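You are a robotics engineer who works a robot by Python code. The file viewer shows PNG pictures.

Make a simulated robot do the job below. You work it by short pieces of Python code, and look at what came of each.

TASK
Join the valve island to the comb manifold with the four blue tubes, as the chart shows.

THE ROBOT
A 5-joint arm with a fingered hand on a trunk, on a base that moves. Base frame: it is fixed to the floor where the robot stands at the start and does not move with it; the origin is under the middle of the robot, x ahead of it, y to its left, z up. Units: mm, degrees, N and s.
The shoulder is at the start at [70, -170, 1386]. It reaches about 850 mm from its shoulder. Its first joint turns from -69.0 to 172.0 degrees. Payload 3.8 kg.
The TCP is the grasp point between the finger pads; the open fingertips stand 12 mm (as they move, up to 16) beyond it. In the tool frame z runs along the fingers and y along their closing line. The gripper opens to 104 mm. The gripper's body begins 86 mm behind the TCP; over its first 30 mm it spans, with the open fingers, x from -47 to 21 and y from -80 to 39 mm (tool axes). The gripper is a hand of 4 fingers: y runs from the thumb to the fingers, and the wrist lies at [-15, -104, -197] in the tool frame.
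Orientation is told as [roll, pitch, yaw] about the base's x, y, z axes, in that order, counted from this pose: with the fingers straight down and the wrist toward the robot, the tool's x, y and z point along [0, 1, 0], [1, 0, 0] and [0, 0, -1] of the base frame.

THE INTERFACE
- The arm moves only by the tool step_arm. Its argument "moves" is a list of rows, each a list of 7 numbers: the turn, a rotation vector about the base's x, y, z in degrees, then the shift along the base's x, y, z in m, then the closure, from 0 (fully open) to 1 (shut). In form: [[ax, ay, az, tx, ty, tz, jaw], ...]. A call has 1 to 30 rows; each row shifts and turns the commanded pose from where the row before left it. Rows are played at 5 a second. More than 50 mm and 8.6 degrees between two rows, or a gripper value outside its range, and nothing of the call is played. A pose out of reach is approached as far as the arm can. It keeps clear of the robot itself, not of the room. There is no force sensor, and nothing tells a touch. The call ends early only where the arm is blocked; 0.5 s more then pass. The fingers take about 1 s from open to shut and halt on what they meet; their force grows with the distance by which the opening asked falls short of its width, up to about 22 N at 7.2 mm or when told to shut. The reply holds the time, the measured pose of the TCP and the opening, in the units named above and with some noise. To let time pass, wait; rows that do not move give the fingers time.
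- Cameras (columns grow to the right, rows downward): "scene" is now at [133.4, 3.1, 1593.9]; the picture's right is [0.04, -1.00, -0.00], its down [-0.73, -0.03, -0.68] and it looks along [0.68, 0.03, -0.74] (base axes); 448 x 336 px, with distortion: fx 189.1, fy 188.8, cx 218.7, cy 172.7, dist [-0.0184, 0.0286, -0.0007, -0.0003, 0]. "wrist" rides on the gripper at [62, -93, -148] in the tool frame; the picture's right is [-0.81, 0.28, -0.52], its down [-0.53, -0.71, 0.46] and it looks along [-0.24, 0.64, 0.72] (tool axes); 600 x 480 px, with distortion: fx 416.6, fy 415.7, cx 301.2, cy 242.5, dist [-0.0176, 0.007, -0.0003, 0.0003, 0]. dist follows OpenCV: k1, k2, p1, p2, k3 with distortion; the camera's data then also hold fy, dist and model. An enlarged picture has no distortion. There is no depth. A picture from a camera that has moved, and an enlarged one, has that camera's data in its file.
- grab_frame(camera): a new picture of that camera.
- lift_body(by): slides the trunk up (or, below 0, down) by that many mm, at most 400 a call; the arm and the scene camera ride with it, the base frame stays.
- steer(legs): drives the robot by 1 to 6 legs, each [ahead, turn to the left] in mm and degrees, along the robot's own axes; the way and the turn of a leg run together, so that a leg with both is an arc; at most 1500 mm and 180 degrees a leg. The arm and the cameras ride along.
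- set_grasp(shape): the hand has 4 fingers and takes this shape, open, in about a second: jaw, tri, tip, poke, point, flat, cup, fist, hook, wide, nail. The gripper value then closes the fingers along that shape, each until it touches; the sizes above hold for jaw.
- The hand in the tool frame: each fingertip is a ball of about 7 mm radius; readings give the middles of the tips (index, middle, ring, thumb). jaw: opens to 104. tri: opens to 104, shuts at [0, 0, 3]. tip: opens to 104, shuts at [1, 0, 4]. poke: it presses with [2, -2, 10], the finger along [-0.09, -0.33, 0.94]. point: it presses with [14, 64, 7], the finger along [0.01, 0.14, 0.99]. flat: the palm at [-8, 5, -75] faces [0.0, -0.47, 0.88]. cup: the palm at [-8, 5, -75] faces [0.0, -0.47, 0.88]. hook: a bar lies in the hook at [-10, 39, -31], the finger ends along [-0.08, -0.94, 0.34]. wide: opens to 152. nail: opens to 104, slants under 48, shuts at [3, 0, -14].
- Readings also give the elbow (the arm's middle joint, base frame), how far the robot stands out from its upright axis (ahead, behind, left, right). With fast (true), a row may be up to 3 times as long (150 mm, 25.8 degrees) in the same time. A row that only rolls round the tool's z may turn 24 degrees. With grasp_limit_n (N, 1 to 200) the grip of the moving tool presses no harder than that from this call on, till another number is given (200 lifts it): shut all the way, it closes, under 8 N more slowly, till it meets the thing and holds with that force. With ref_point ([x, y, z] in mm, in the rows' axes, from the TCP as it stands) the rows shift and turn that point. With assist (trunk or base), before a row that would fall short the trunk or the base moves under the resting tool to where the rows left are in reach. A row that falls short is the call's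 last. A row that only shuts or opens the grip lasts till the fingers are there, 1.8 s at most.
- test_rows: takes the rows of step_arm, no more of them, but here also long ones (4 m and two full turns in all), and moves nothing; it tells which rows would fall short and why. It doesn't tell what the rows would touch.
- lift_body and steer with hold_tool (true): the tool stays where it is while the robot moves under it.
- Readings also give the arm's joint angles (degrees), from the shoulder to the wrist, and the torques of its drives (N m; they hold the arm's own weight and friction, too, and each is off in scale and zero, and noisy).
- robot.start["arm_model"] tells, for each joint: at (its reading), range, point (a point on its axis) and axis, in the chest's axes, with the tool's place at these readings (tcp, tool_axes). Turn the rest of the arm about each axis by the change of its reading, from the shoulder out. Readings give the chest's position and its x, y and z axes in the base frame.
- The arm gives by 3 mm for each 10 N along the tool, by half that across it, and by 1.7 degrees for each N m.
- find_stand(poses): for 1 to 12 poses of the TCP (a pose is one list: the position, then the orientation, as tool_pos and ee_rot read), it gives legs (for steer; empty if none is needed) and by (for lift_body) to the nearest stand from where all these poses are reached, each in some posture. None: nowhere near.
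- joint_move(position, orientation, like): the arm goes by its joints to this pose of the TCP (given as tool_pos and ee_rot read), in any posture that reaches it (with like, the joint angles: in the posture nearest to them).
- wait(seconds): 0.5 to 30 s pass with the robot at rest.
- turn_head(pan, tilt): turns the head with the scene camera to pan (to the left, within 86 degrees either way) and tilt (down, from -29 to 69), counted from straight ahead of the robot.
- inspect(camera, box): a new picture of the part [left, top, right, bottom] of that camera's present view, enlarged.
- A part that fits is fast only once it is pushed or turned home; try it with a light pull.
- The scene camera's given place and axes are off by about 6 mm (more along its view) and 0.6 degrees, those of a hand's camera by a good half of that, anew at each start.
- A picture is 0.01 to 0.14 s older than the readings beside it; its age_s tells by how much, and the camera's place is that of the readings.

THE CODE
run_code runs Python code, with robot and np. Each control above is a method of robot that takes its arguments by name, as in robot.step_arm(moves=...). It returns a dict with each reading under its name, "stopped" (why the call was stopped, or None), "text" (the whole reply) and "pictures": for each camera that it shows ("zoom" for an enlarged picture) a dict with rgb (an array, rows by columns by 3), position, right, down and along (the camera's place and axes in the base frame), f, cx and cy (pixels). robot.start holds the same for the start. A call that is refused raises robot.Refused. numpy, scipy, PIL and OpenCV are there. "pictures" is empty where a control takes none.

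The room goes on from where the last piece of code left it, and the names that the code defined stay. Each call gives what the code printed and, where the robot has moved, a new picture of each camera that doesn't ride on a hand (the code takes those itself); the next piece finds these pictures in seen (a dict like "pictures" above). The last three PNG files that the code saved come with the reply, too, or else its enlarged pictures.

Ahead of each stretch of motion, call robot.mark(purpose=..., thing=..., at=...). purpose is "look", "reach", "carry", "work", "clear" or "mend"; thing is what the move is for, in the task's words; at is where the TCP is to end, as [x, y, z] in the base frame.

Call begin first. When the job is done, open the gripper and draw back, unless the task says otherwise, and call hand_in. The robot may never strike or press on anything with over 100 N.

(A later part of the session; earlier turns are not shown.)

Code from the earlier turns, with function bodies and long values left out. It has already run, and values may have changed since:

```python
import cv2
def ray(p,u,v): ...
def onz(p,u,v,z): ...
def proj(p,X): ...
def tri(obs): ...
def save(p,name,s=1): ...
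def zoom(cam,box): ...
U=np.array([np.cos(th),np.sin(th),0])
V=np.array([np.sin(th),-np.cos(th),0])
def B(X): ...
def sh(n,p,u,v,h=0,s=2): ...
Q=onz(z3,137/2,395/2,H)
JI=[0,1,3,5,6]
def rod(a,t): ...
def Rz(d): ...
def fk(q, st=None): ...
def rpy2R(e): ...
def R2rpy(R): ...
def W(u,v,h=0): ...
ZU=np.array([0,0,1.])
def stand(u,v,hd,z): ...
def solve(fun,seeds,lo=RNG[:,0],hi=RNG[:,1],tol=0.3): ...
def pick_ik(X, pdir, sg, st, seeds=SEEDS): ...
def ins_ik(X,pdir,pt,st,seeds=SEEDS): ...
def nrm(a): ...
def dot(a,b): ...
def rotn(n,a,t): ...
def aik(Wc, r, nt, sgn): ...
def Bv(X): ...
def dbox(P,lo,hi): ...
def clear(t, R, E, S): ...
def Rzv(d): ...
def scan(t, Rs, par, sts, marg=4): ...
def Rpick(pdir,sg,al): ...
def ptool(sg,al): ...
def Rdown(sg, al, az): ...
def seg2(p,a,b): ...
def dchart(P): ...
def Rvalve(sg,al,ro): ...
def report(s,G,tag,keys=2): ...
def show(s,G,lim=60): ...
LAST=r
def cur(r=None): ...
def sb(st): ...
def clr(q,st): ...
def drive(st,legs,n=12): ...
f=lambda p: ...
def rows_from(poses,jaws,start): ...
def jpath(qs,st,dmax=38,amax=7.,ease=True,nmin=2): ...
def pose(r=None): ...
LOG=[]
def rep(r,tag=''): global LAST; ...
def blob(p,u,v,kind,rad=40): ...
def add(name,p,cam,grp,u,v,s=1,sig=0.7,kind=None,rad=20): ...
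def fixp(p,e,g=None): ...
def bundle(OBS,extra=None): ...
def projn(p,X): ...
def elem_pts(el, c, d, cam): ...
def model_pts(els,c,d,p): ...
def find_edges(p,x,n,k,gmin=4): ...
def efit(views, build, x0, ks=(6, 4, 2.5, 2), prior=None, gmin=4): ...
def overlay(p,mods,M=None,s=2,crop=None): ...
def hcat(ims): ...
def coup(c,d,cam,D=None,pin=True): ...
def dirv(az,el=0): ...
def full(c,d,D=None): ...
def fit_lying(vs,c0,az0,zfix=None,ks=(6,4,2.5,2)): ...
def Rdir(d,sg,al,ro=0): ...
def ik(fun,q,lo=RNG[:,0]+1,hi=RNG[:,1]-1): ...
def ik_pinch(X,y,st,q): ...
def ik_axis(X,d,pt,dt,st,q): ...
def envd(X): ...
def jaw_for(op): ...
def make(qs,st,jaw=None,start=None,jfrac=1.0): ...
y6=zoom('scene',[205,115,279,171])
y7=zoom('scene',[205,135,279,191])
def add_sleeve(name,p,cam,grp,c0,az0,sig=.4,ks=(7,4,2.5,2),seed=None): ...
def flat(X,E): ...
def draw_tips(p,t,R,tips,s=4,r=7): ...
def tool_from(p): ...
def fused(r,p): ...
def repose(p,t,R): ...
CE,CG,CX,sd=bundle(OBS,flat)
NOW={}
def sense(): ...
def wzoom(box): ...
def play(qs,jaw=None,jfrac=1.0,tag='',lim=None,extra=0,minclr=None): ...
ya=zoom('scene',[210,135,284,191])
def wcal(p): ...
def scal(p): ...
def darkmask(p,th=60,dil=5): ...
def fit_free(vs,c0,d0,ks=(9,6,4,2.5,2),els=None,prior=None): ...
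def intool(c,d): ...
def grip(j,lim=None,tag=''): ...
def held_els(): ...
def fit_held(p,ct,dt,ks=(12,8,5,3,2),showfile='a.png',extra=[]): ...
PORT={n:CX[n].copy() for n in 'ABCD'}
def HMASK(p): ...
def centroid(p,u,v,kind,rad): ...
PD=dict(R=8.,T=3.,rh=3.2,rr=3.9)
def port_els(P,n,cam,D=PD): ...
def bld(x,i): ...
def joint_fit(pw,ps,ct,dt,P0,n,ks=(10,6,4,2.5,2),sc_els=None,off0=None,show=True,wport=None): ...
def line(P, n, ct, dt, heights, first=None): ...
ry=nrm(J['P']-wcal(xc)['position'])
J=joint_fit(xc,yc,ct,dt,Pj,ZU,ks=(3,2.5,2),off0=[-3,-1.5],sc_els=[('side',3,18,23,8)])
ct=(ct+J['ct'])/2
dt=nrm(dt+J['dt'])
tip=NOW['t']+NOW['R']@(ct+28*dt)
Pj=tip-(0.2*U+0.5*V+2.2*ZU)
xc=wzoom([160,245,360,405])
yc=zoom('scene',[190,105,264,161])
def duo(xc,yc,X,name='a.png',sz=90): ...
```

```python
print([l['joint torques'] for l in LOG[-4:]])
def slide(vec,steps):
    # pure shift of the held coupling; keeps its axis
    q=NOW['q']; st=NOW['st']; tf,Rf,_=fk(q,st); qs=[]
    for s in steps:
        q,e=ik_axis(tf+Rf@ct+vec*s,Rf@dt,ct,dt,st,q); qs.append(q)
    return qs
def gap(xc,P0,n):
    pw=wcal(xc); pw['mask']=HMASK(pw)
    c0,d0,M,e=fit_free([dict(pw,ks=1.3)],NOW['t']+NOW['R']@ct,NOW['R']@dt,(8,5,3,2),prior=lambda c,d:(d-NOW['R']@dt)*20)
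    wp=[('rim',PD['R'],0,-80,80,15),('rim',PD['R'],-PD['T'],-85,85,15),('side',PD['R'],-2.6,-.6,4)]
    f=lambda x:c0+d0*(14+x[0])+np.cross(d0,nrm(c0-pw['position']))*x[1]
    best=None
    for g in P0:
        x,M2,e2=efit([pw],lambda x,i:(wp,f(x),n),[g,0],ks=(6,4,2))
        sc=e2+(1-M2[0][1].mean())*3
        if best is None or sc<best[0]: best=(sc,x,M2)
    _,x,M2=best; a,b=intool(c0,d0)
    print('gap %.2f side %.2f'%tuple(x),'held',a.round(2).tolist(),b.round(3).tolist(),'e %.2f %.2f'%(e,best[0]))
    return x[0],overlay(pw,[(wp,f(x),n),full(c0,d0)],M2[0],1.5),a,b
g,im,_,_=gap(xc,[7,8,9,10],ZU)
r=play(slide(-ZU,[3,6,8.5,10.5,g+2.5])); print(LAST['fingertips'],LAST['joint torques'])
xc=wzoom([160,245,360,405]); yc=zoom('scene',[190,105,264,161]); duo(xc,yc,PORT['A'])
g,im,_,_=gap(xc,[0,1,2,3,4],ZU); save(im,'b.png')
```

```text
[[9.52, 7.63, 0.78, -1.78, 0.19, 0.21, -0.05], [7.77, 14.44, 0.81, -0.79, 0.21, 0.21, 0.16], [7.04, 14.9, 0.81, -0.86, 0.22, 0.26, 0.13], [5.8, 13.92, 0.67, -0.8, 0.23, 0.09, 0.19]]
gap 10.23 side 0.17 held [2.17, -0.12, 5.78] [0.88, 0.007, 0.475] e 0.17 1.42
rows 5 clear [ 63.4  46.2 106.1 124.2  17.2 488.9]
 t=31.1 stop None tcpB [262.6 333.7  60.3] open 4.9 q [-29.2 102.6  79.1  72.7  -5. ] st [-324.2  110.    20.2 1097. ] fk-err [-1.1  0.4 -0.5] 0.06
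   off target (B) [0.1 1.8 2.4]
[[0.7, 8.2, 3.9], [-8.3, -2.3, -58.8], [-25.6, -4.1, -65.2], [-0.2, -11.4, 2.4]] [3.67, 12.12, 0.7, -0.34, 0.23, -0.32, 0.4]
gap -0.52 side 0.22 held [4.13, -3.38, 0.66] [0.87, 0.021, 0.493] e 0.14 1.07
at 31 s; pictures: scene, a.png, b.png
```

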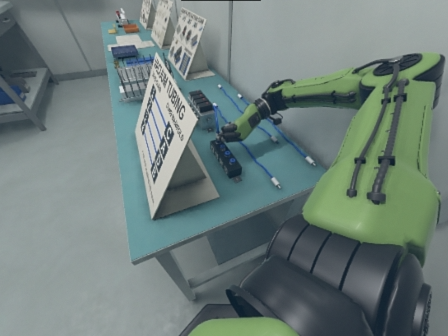

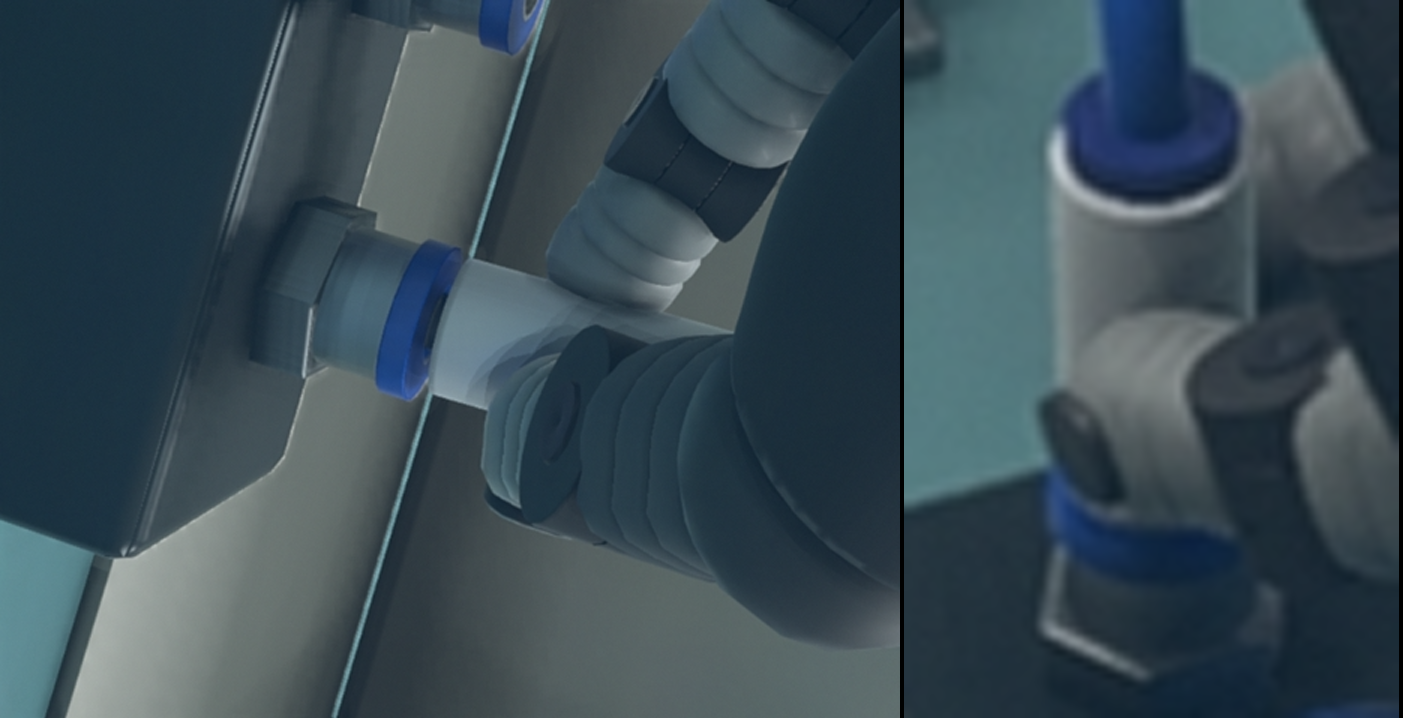

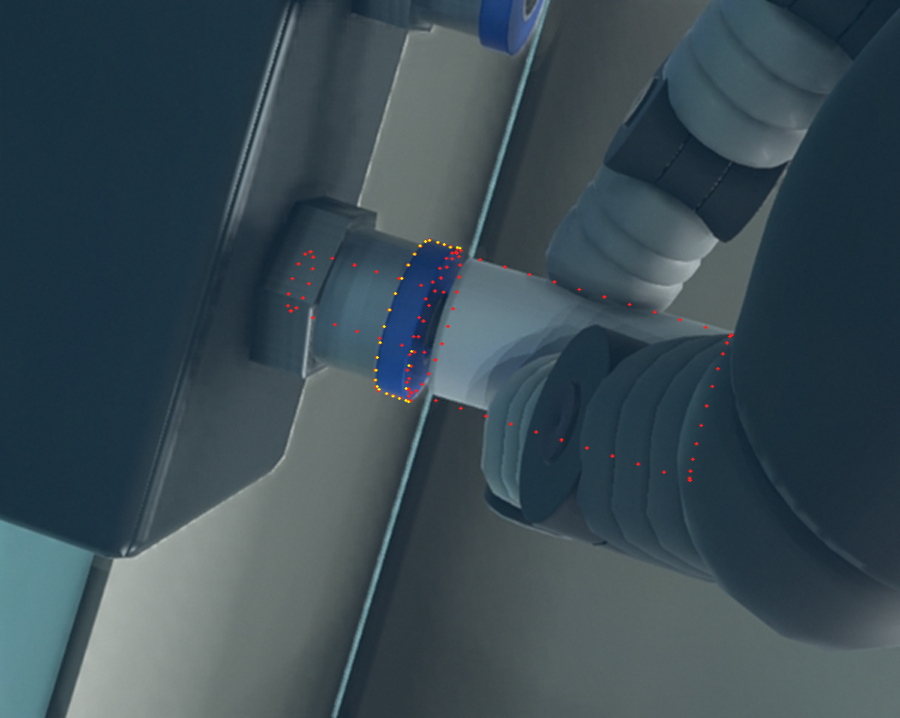

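```python
def jac(q,st):
    t,R,P=fk(q,st); return np.array([(fk(q+np.eye(5)[i]*.01,st)[0]-t)/np.radians(.01)/1000 for i in range(5)])
def force(tq,tq0):
    Jm=jac(NOW['q'],NOW['st']); dtq=(np.array(tq)-np.array(tq0))[JI]
    F=-np.linalg.lstsq(Jm*np.array([1,1,1,2,2])[:,None],dtq*np.array([1,1,1,2,2]),rcond=None)[0]; return Bv(Q+F)
TQ0=LOG[-3]['joint torques']; print('force on hand',force(LAST['joint torques'],TQ0),force(LOG[-2]['joint torques'],TQ0))
g1=wzoom([225,280,300,340])
r=play(slide(-ZU,[1.3,2.5]),extra=1); print(LAST['fingertips'],LAST['joint torques'],force(LAST['joint torques'],TQ0))
g2=wzoom([225,280,300,340]); save(hcat([g1['rgb'],g2['rgb']]),'a.png')
xc=wzoom([160,245,360,405]); yc=zoom('scene',[190,105,264,161]); duo(xc,yc,PORT['A'],'b.png')
```

```text
force on hand [0.1 0.1 9.4] [ 0.3 -0.5  3.2]
rows 3 clear [ 63.3  44.2 107.6 125.2  17.3 490. ]
 t=32.0 stop None tcpB [262.  333.3  58. ] open 4.3 q [-29.4 102.6  79.2  72.1  -4.6] st [-324.8  109.9   20.2 1097. ] fk-err [ 0.3  0.2 -0.5] 0.10
   off target (B) [ 0.1 -0.   0.8]
[[0.7, 8.2, 3.9], [-8.3, -2.3, -58.8], [-25.6, -4.1, -65.2], [-0.2, -11.4, 2.4]] [3.43, 12.36, 0.79, -0.45, 0.24, -0.59, 0.45] [-1.2  0.8 10.4]
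at 32 s; pictures: scene, a.png, b.png
```

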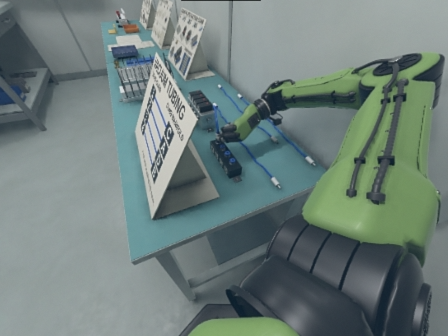

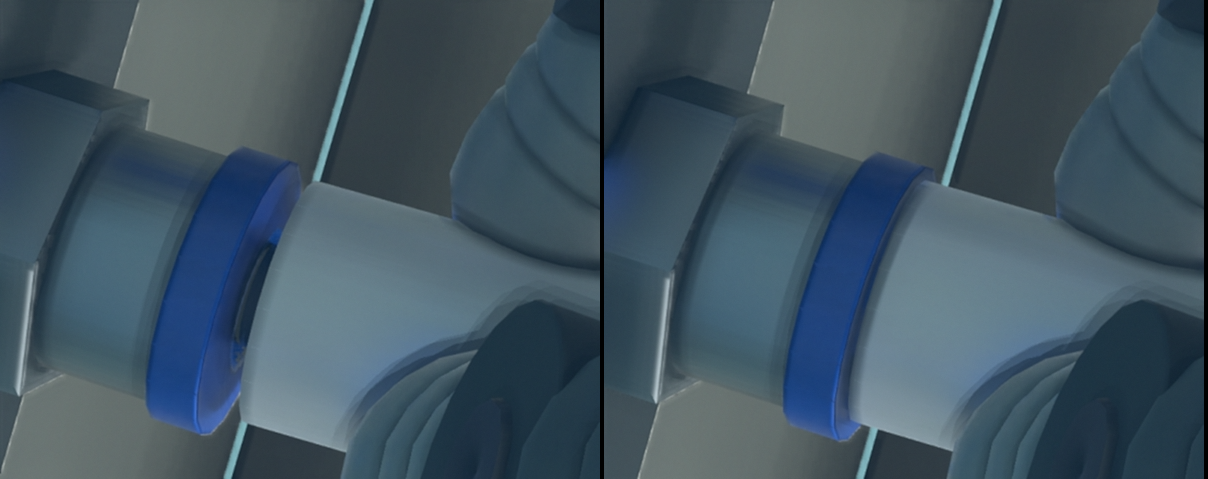

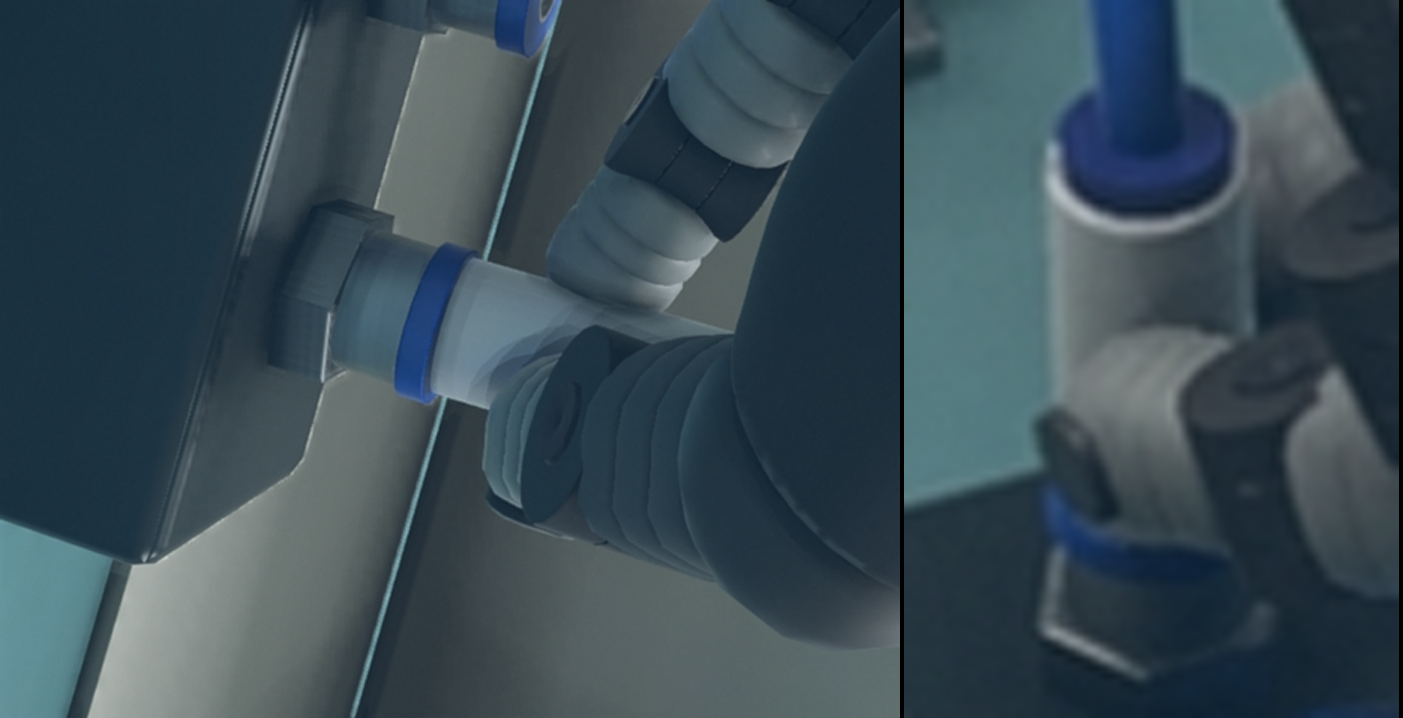

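```python
SEAT={'A':(NOW['t'].copy(),NOW['R'].copy())}
robot.mark(purpose='work',thing='light pull on the coupling in comb port A',at=[float(x) for x in NOW['t']+8*ZU])
r=play(slide(ZU,[3,6,8]),extra=1); print(LAST['fingertips'],LAST['joint torques'],force(LAST['joint torques'],TQ0))
g3=wzoom([225,280,300,340]); save(hcat([g2['rgb'],g3['rgb']]),'a.png')
save(zoom('scene',[160,70,320,190]),'c.png',2.5)
```

```text
rows 4 clear [ 68.1  45.3 109.1 124.3  21.2 489. ]
 t=33.2 stop None tcpB [264.4 333.2  60. ] open 4.2 q [-29.2 103.   78.9  73.1  -4.4] st [-323.3  111.5   20.2 1097.8] fk-err [-0.9 -1.9  2.3] 0.10
   off target (B) [ 1.   0.7 -4.8]
[[0.7, 8.2, 3.9], [-8.3, -2.3, -58.8], [-25.6, -4.1, -65.2], [4.0, -12.5, 2.8]] [8.09, 15.75, 0.63, -1.01, 0.23, 0.19, 0.07] [-1.3  0.9 -2.2]
at 33 s; pictures: scene, a.png, c.png
```

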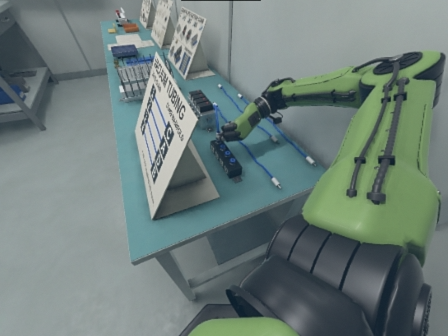

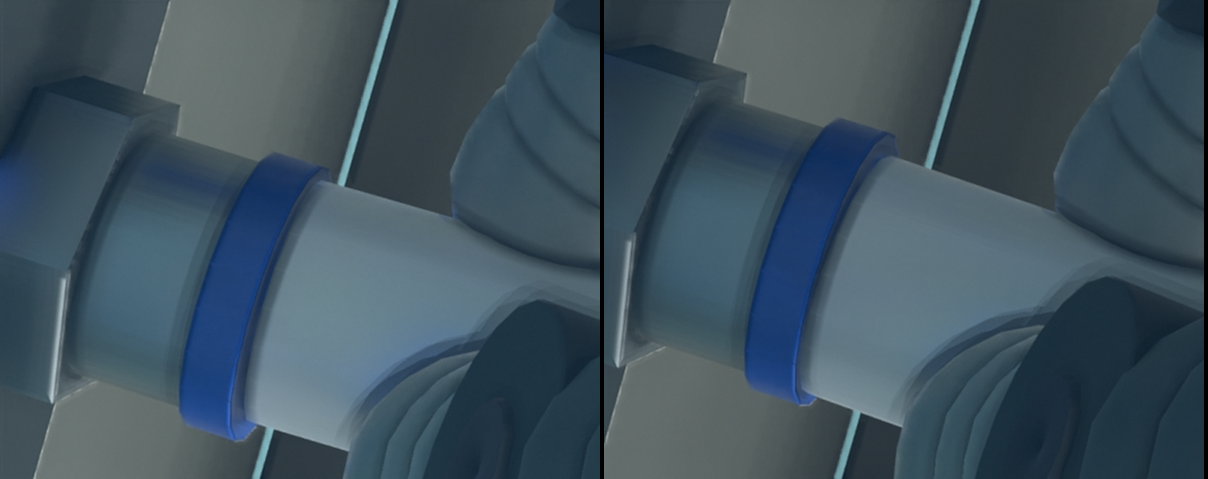

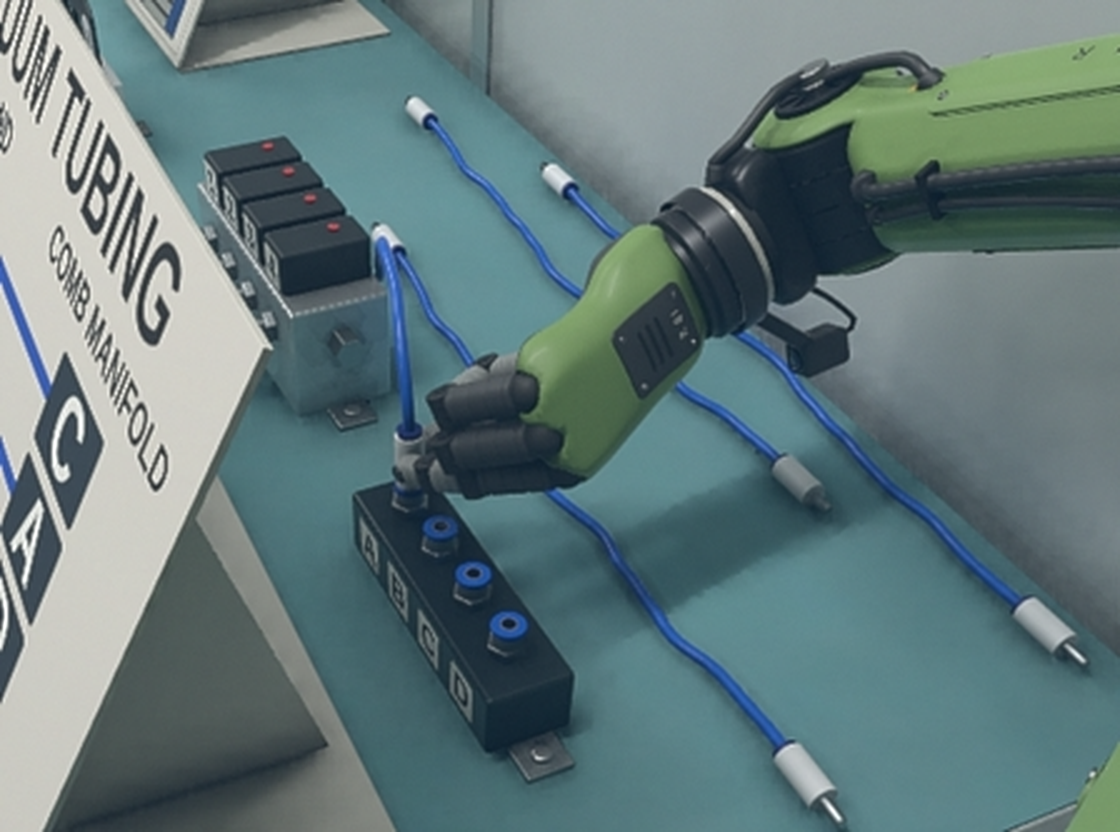

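```python
r=play(slide(ZU,[2,3.5]),extra=1); print(LAST['fingertips'],LAST['joint torques'],force(LAST['joint torques'],TQ0))
g4=wzoom([215,275,290,335]); save(hcat([g3['rgb'],g4['rgb']]),'a.png')
sbn=sb(NOW['st']); als=np.arange(22,50,2.)
grid=[(sbn[0],sbn[1],hd,z) for hd in range(0,22,2) for z in (sbn[3],1050,1150)]
GE=np.array(grid,float); stE=np.array([stand(*g) for g in grid])
for ro in (0,-7,7):
  for yw in (0,-8,8):
    d=dirv(178+yw); s=scan(CX['t2n'],np.array([rod(U,np.radians(ro))@Rpick(d,1,a) for a in als]),als,stE)
    s=s[(s[:,7]>5)&(s[:,1]>27)&(s[:,1]<42)]; print('roll',ro,'yaw',yw); show(s[np.argsort(-GE[s[:,0].astype(int),2])],GE,3)
azs=np.arange(-60,131,4.)
s=scan(PORT['B']+[0,0,16],np.array([Rdown(1,33,a) for a in azs]),azs,stE); show(s[(s[:,7]>-5)&(s[:,1]>0)],GE)
```

```text
rows 3 clear [ 70.6  44.2 111.1 123.7  23.9 488.5]
 t=33.9 stop None tcpB [265.3 332.4  62.9] open 4.4 q [-29.1 103.3  78.7  73.7  -4.3] st [-322.1  109.4   20.2 1097.2] fk-err [-1.6 -0.9  1.3] 0.10
   off target (B) [ 1.3 -1.5 -1.9]
[[0.7, 8.2, 3.9], [-8.3, -2.3, -58.8], [-25.6, -4.1, -65.2], [4.6, -11.7, 3.2]] [10.69, 16.97, 0.8, -1.25, 0.2, 0.66, -0.17] [-0.8  0.5 -8.8]
roll 0 yaw 0
    [-322  109    2 1050] par 42 [-54 140  79  90  85] clr 6(0) elb [-13 489 319]
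    [-322  109    2 1097] par 36 [-57 138  82  81  79] clr 10(0) elb [-10 494 351]
    [-322  109    2 1150] par 27 [-59 136  86  68  71] clr 17(0) elb [-14 505 390]
roll 0 yaw -8
    [-322  109    6 1150] par 36 [-61 129  82  74  81] clr 10(0) elb [ -9 513 368]
    [-322  109    4 1097] par 40 [-56 132  81  81  86] clr 6(0) elb [-19 511 340]
    [-322  109    4 1150] par 32 [-59 130  85  69  79] clr 14(0) elb [-21 518 379]
roll 0 yaw 8
roll -7 yaw 0
roll -7 yaw -8
    [-322  109    2 1150] par 35 [-60 137  85  67  84] clr 11(0) elb [ -7 499 388]
    [-322  109    0 1097] par 38 [-55 140  84  74  89] clr 8(0) elb [-21 496 363]
    [-322  109    0 1150] par 30 [-58 139  89  62  81] clr 15(0) elb [-20 503 401]
roll -7 yaw 8
roll 7 yaw 0
    [-322  109    6 1150] par 29 [-60 128  82  75  68] clr 17(0) elb [-14 518 369]
    [-322  109    6 1097] par 38 [-58 131  78  87  77] clr 9(0) elb [ -7 506 330]
    [-322  109    4 1050] par 39 [-52 133  80  91  81] clr 9(0) elb [-24 507 310]
roll 7 yaw -8
    [-322  109   10 1150] par 36 [-61 120  78  80  77] clr 10(0) elb [-11 524 348]
    [-322  109    8 1097] par 41 [-56 124  78  87  84] clr 7(0) elb [-18 522 318]
    [-322  109    8 1150] par 32 [-59 122  81  76  76] clr 13(0) elb [-22 530 357]
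roll 7 yaw 8
    [-322  109    4 1097] par 37 [-60 137  78  88  70] clr 11(0) elb [  5 487 338]
    [-322  109    2 1097] par 29 [-56 137  83  82  67] clr 17(0) elb [-16 499 353]
    [-322  109    2 1050] par 36 [-53 139  80  91  73] clr 13(0) elb [-14 489 321]
    [-322  109    6 1050] par 5 [-17 110 121   8  26] clr -1(1) elb [-139  580  295]
    [-322  109    8 1050] par 22 [-18 109 108  34  18] clr 2(1) elb [-123  577  286]
    [-322  109   10 1097] par 26 [-24 105 105  37  10] clr 3(1) elb [-105  576  305]
    [-322  109   10 1050] par 31 [-20 109 101  47  13] clr 10(1) elb [-104  569  283]
    [-322  109   12 1097] par 35 [-26 105  98  49   6] clr 12(1) elb [-86 567 306]
    [-322  109   12 1050] par 39 [-21 109  95  57  10] clr 19(1) elb [-86 560 282]
    [-322  109   12 1150] par 25 [-29 100 104  34   4] clr 2(1) elb [-97 577 324]
    [-322  109   14 1097] par 42 [-27 106  93  59   3] clr 23(4) elb [-67 556 307]
    [-322  109   14 1050] par 46 [-23 109  90  66   6] clr 23(4) elb [-67 550 282]
    [-322  109   14 1150] par 33 [-31 101  97  46   0] clr 13(1) elb [-76 566 329]
    [-322  109   16 1097] par 48 [-29 107  88  67  -1] clr 23(4) elb [-48 545 308]
    [-322  109   16 1050] par 52 [-25 110  85  74   3] clr 23(4) elb [-48 539 282]
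    [-322  109   16 1150] par 41 [-33 102  92  56  -3] clr 23(4) elb [-57 555 331]
    [-322  109   18 1097] par 55 [-32 107  83  75  -4] clr 23(4) elb [-28 533 308]
    [-322  109   18 1050] par 58 [-27 110  80  82  -1] clr 23(4) elb [-28 527 282]
    [-322  109   18 1150] par 47 [-35 102  87  64  -6] clr 23(4) elb [-38 544 333]
    [-322  109   20 1097] par 61 [-34 108  78  82  -8] clr 24(4) elb [ -9 519 309]
    [-322  109   20 1050] par 64 [-30 111  75  89  -5] clr 25(4) elb [ -9 512 282]
    [-322  109   20 1150] par 53 [-37 103  82  71  -9] clr 23(4) elb [-19 531 334]
at 34 s; pictures: scene, a.png
```

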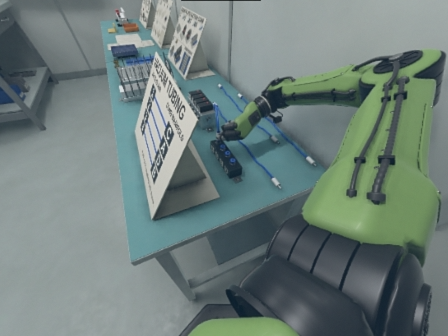

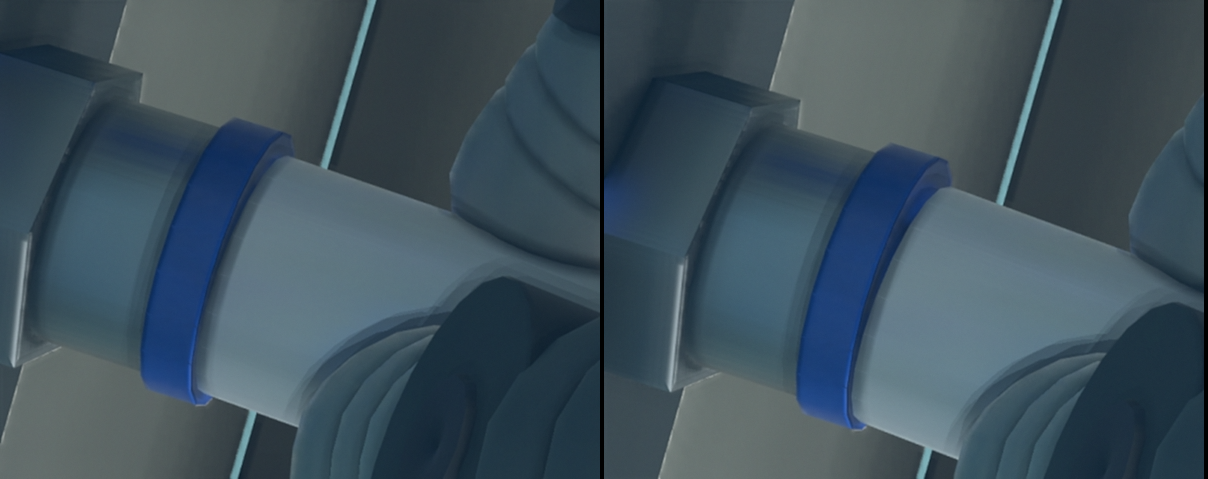

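```python
r=play(slide(-ZU,[3,5.5]),extra=1); print(LAST['fingertips'],LAST['joint torques'],force(LAST['joint torques'],TQ0))
g5=wzoom([220,280,295,340]); save(hcat([g2['rgb'],g5['rgb']]),'a.png')
```

```text
rows 3 clear [ 65.3  45.9 107.3 123.1  18.  487.8]
 t=34.9 stop None tcpB [263.5 332.6  61.7] open 4.5 q [-29.2 103.1  79.   72.8  -4.5] st [-323.6  111.9   20.1 1098. ] fk-err [ 0.8 -2.1  0.9] 0.11
   off target (B) [-0.2  1.2  4. ]
[[0.7, 8.2, 3.9], [-8.3, -2.3, -58.8], [-25.6, -4.1, -65.2], [2.9, -13.0, 2.6]] [6.52, 13.95, 0.74, -0.68, 0.22, 0.08, 0.15] [-0.2  0.2  2.1]
at 35 s; pictures: scene, a.png
```

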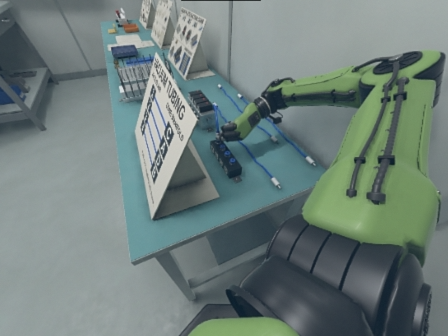

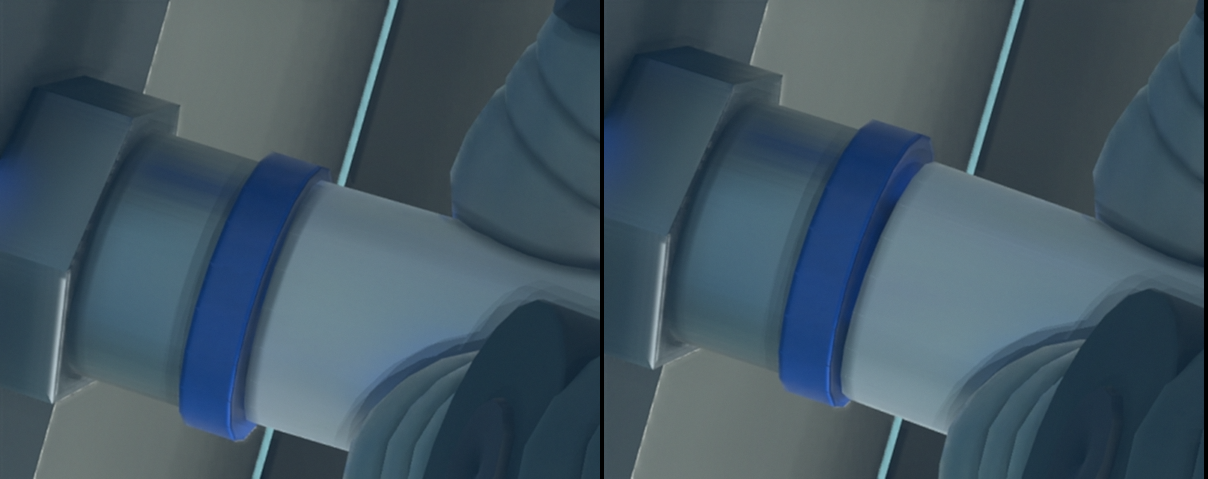

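```python
robot.mark(purpose='work',thing='press the coupling home in comb port A',at=[float(x) for x in NOW['t']-4*ZU])
r=play(slide(-ZU,[3,6,8,9.5]),extra=1); print(LAST['fingertips'],LAST['joint torques'],force(LAST['joint torques'],TQ0))
g6=wzoom([225,280,300,340]); save(hcat([g2['rgb'],g6['rgb']]),'a.png')
xc=wzoom([160,245,360,405]); yc=zoom('scene',[190,105,264,161]); duo(xc,yc,PORT['A'],'b.png')
```

```text
rows 5 clear [ 59.9  42.2 105.4 124.3  12.8 489. ]
 t=36.4 stop None tcpB [260.3 335.4  54.7] open 4.6 q [-29.8 102.1  79.2  72.   -4.9] st [-325.1  111.3   20.1 1097.4] fk-err [ 0.4 -1.  -1.4] 0.22
   off target (B) [-2.8  2.3  1.4]
[[2.4, 3.8, 2.9], [-8.3, -2.3, -58.8], [-24.4, -3.9, -65.4], [1.6, -7.1, 1.0]] [5.56, 14.03, 0.84, -0.11, 0.22, -1.24, 0.02] [-7.1  6.8  8.3]
at 36 s; pictures: scene, a.png, b.png
```

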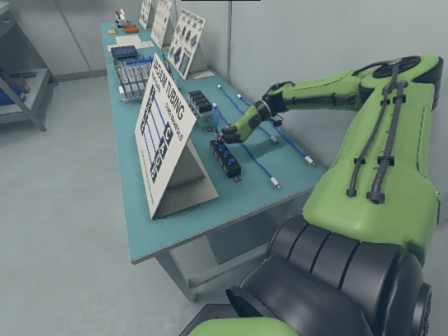

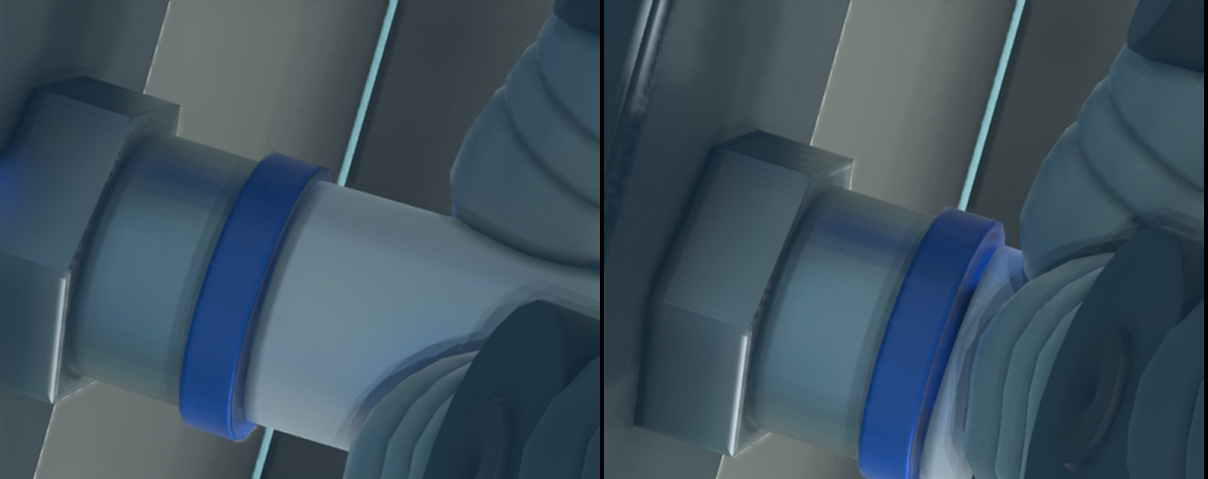

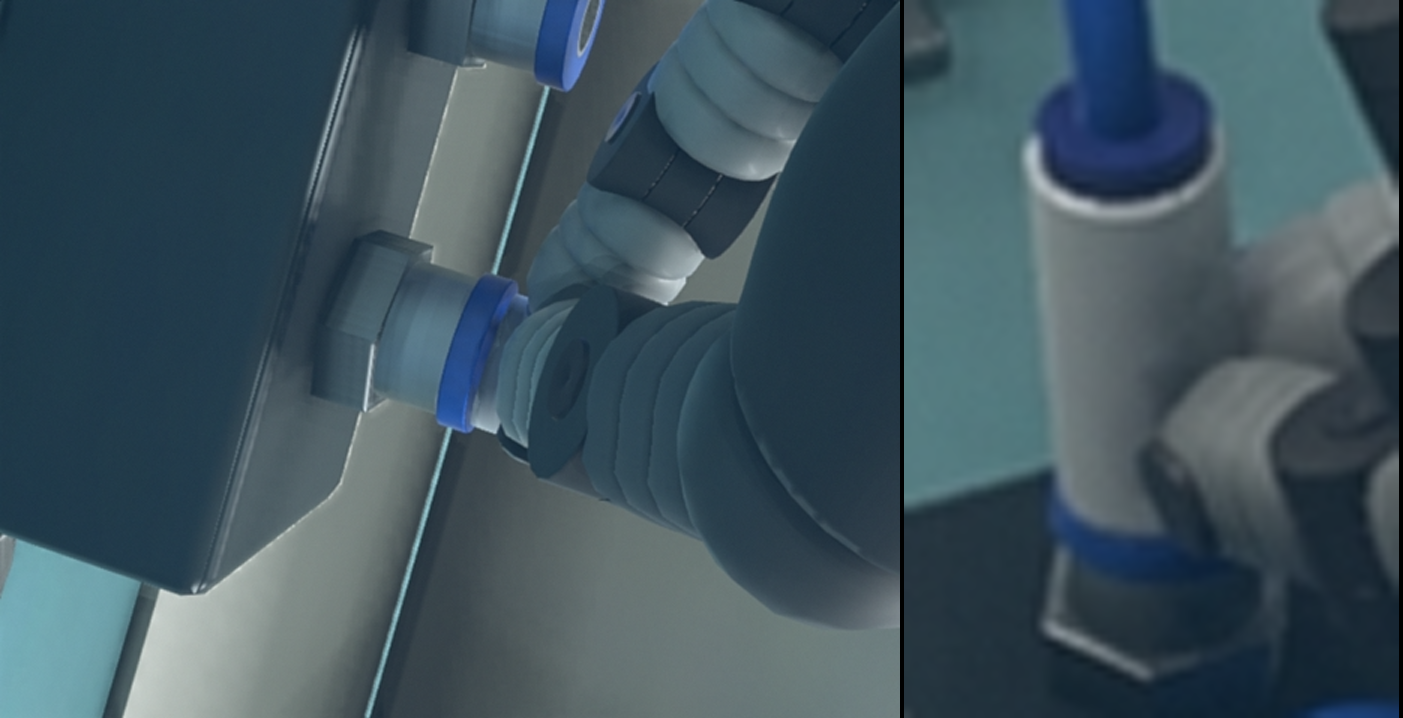

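```python
robot.mark(purpose='clear',thing='blue tube in comb port A',at=[float(x) for x in NOW['t']+5*ZU])
hz=nrm(NOW['R'][:,2]*[1,1,0])
r=play(slide(ZU*5-hz*5,[.2,.6,1]),jaw=jaw_for(27),jfrac=.6,extra=1); print(LAST['fingertips'],LAST['joint torques'],force(LAST['joint torques'],TQ0))
xc=wzoom([160,245,360,405]); yc=zoom('scene',[190,105,264,161]); duo(xc,yc,PORT['A'],'b.png')
g7=wzoom([220,290,295,350]); save(hcat([g2['rgb'],g7['rgb']]),'a.png')
```

```text
rows 4 clear [ 60.8  42.1 109.7 128.   16.4 492.8]
 t=37.7 stop None tcpB [259.1 336.6  54.9] open 29.2 q [-30.1 102.5  78.3  74.1  -5.7] st [-321.4  110.2   20.2 1096.8] fk-err [1.7 0.6 0.3] 0.10
   off target (B) [ 2.8 -3.  -4.2]
[[0.0, 21.5, 4.6], [-7.7, -3.8, -46.7], [-25.2, -6.9, -55.4], [-0.6, -22.5, 2.7]] [6.56, 14.07, 0.82, -0.84, 0.24, 0.29, 0.14] [ 0.9 -1.   1.2]
at 38 s; pictures: scene, b.png, a.png
```

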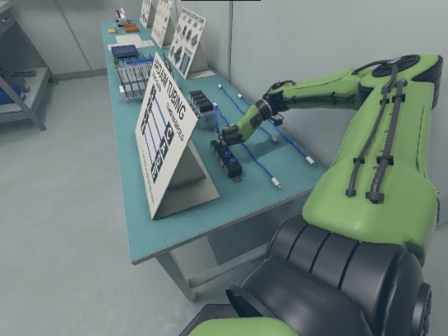

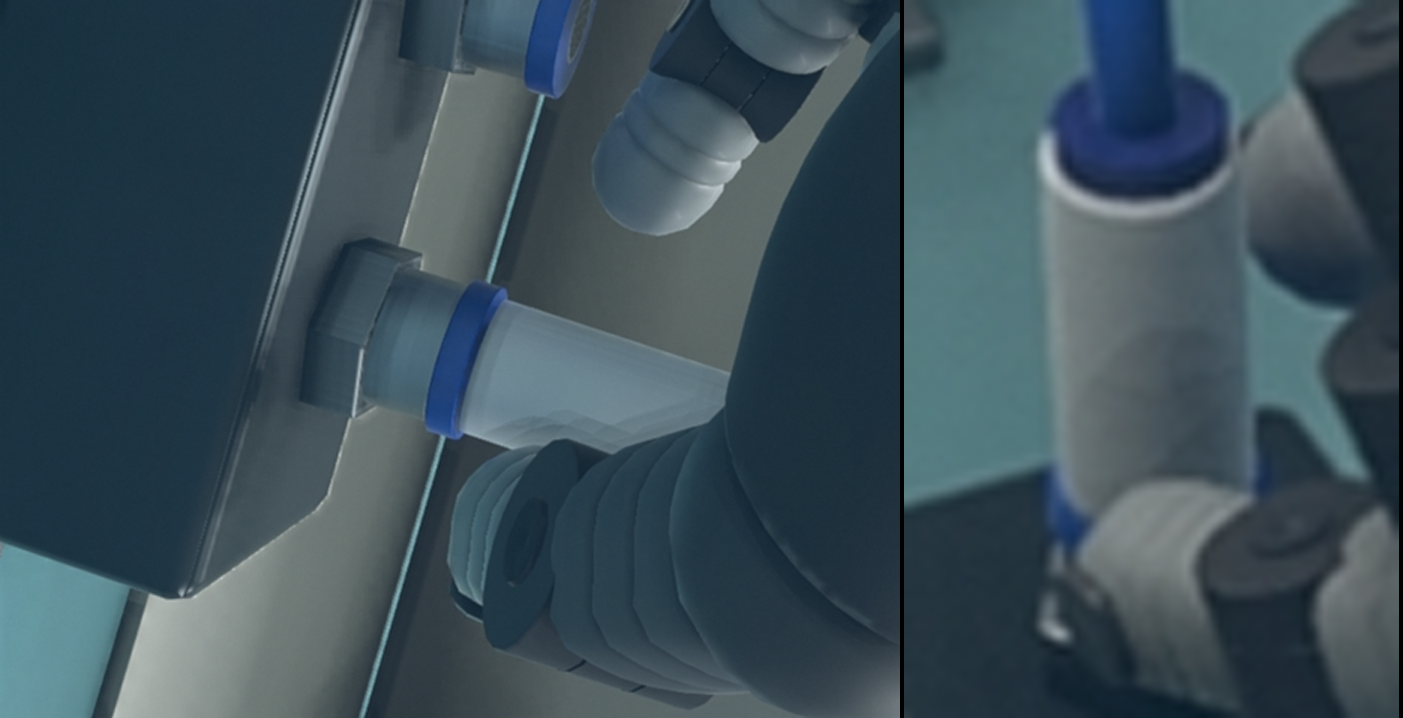

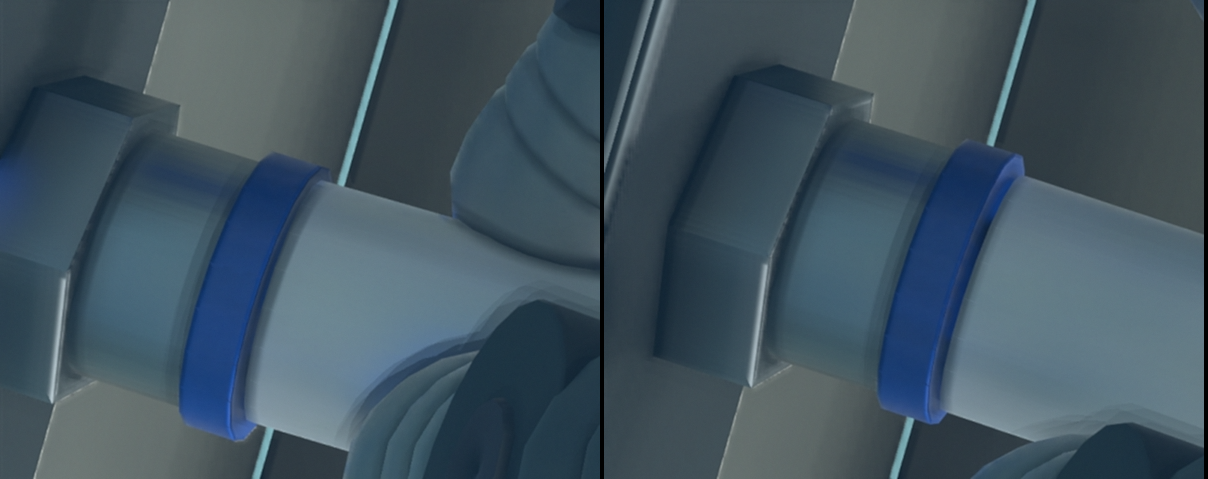

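```python
a=cv2.resize(ya['rgb'][90:180,150:290],None,fx=7,fy=7,interpolation=cv2.INTER_CUBIC)
b=cv2.resize(y7['rgb'][0:90,180:330],None,fx=7,fy=7,interpolation=cv2.INTER_CUBIC)
c_=cv2.resize(y6['rgb'][100:210,180:340],None,fx=7,fy=7,interpolation=cv2.INTER_CUBIC)
save(a,'a.png');save(b,'b.png');save(c_,'c.png')
print([ (i,l['time']) for i,l in enumerate(LOG)])
```

```text
[(0, 4.0), (1, 11.6), (2, 13.1), (3, 15.7), (4, 19.4), (5, 21.3), (6, 22.2), (7, 26.6), (8, 28.4), (9, 29.7), (10, 31.1), (11, 32.0), (12, 33.2), (13, 33.9), (14, 34.9), (15, 36.4), (16, 37.7)]
at 38 s; pictures: a.png, b.png, c.png
```

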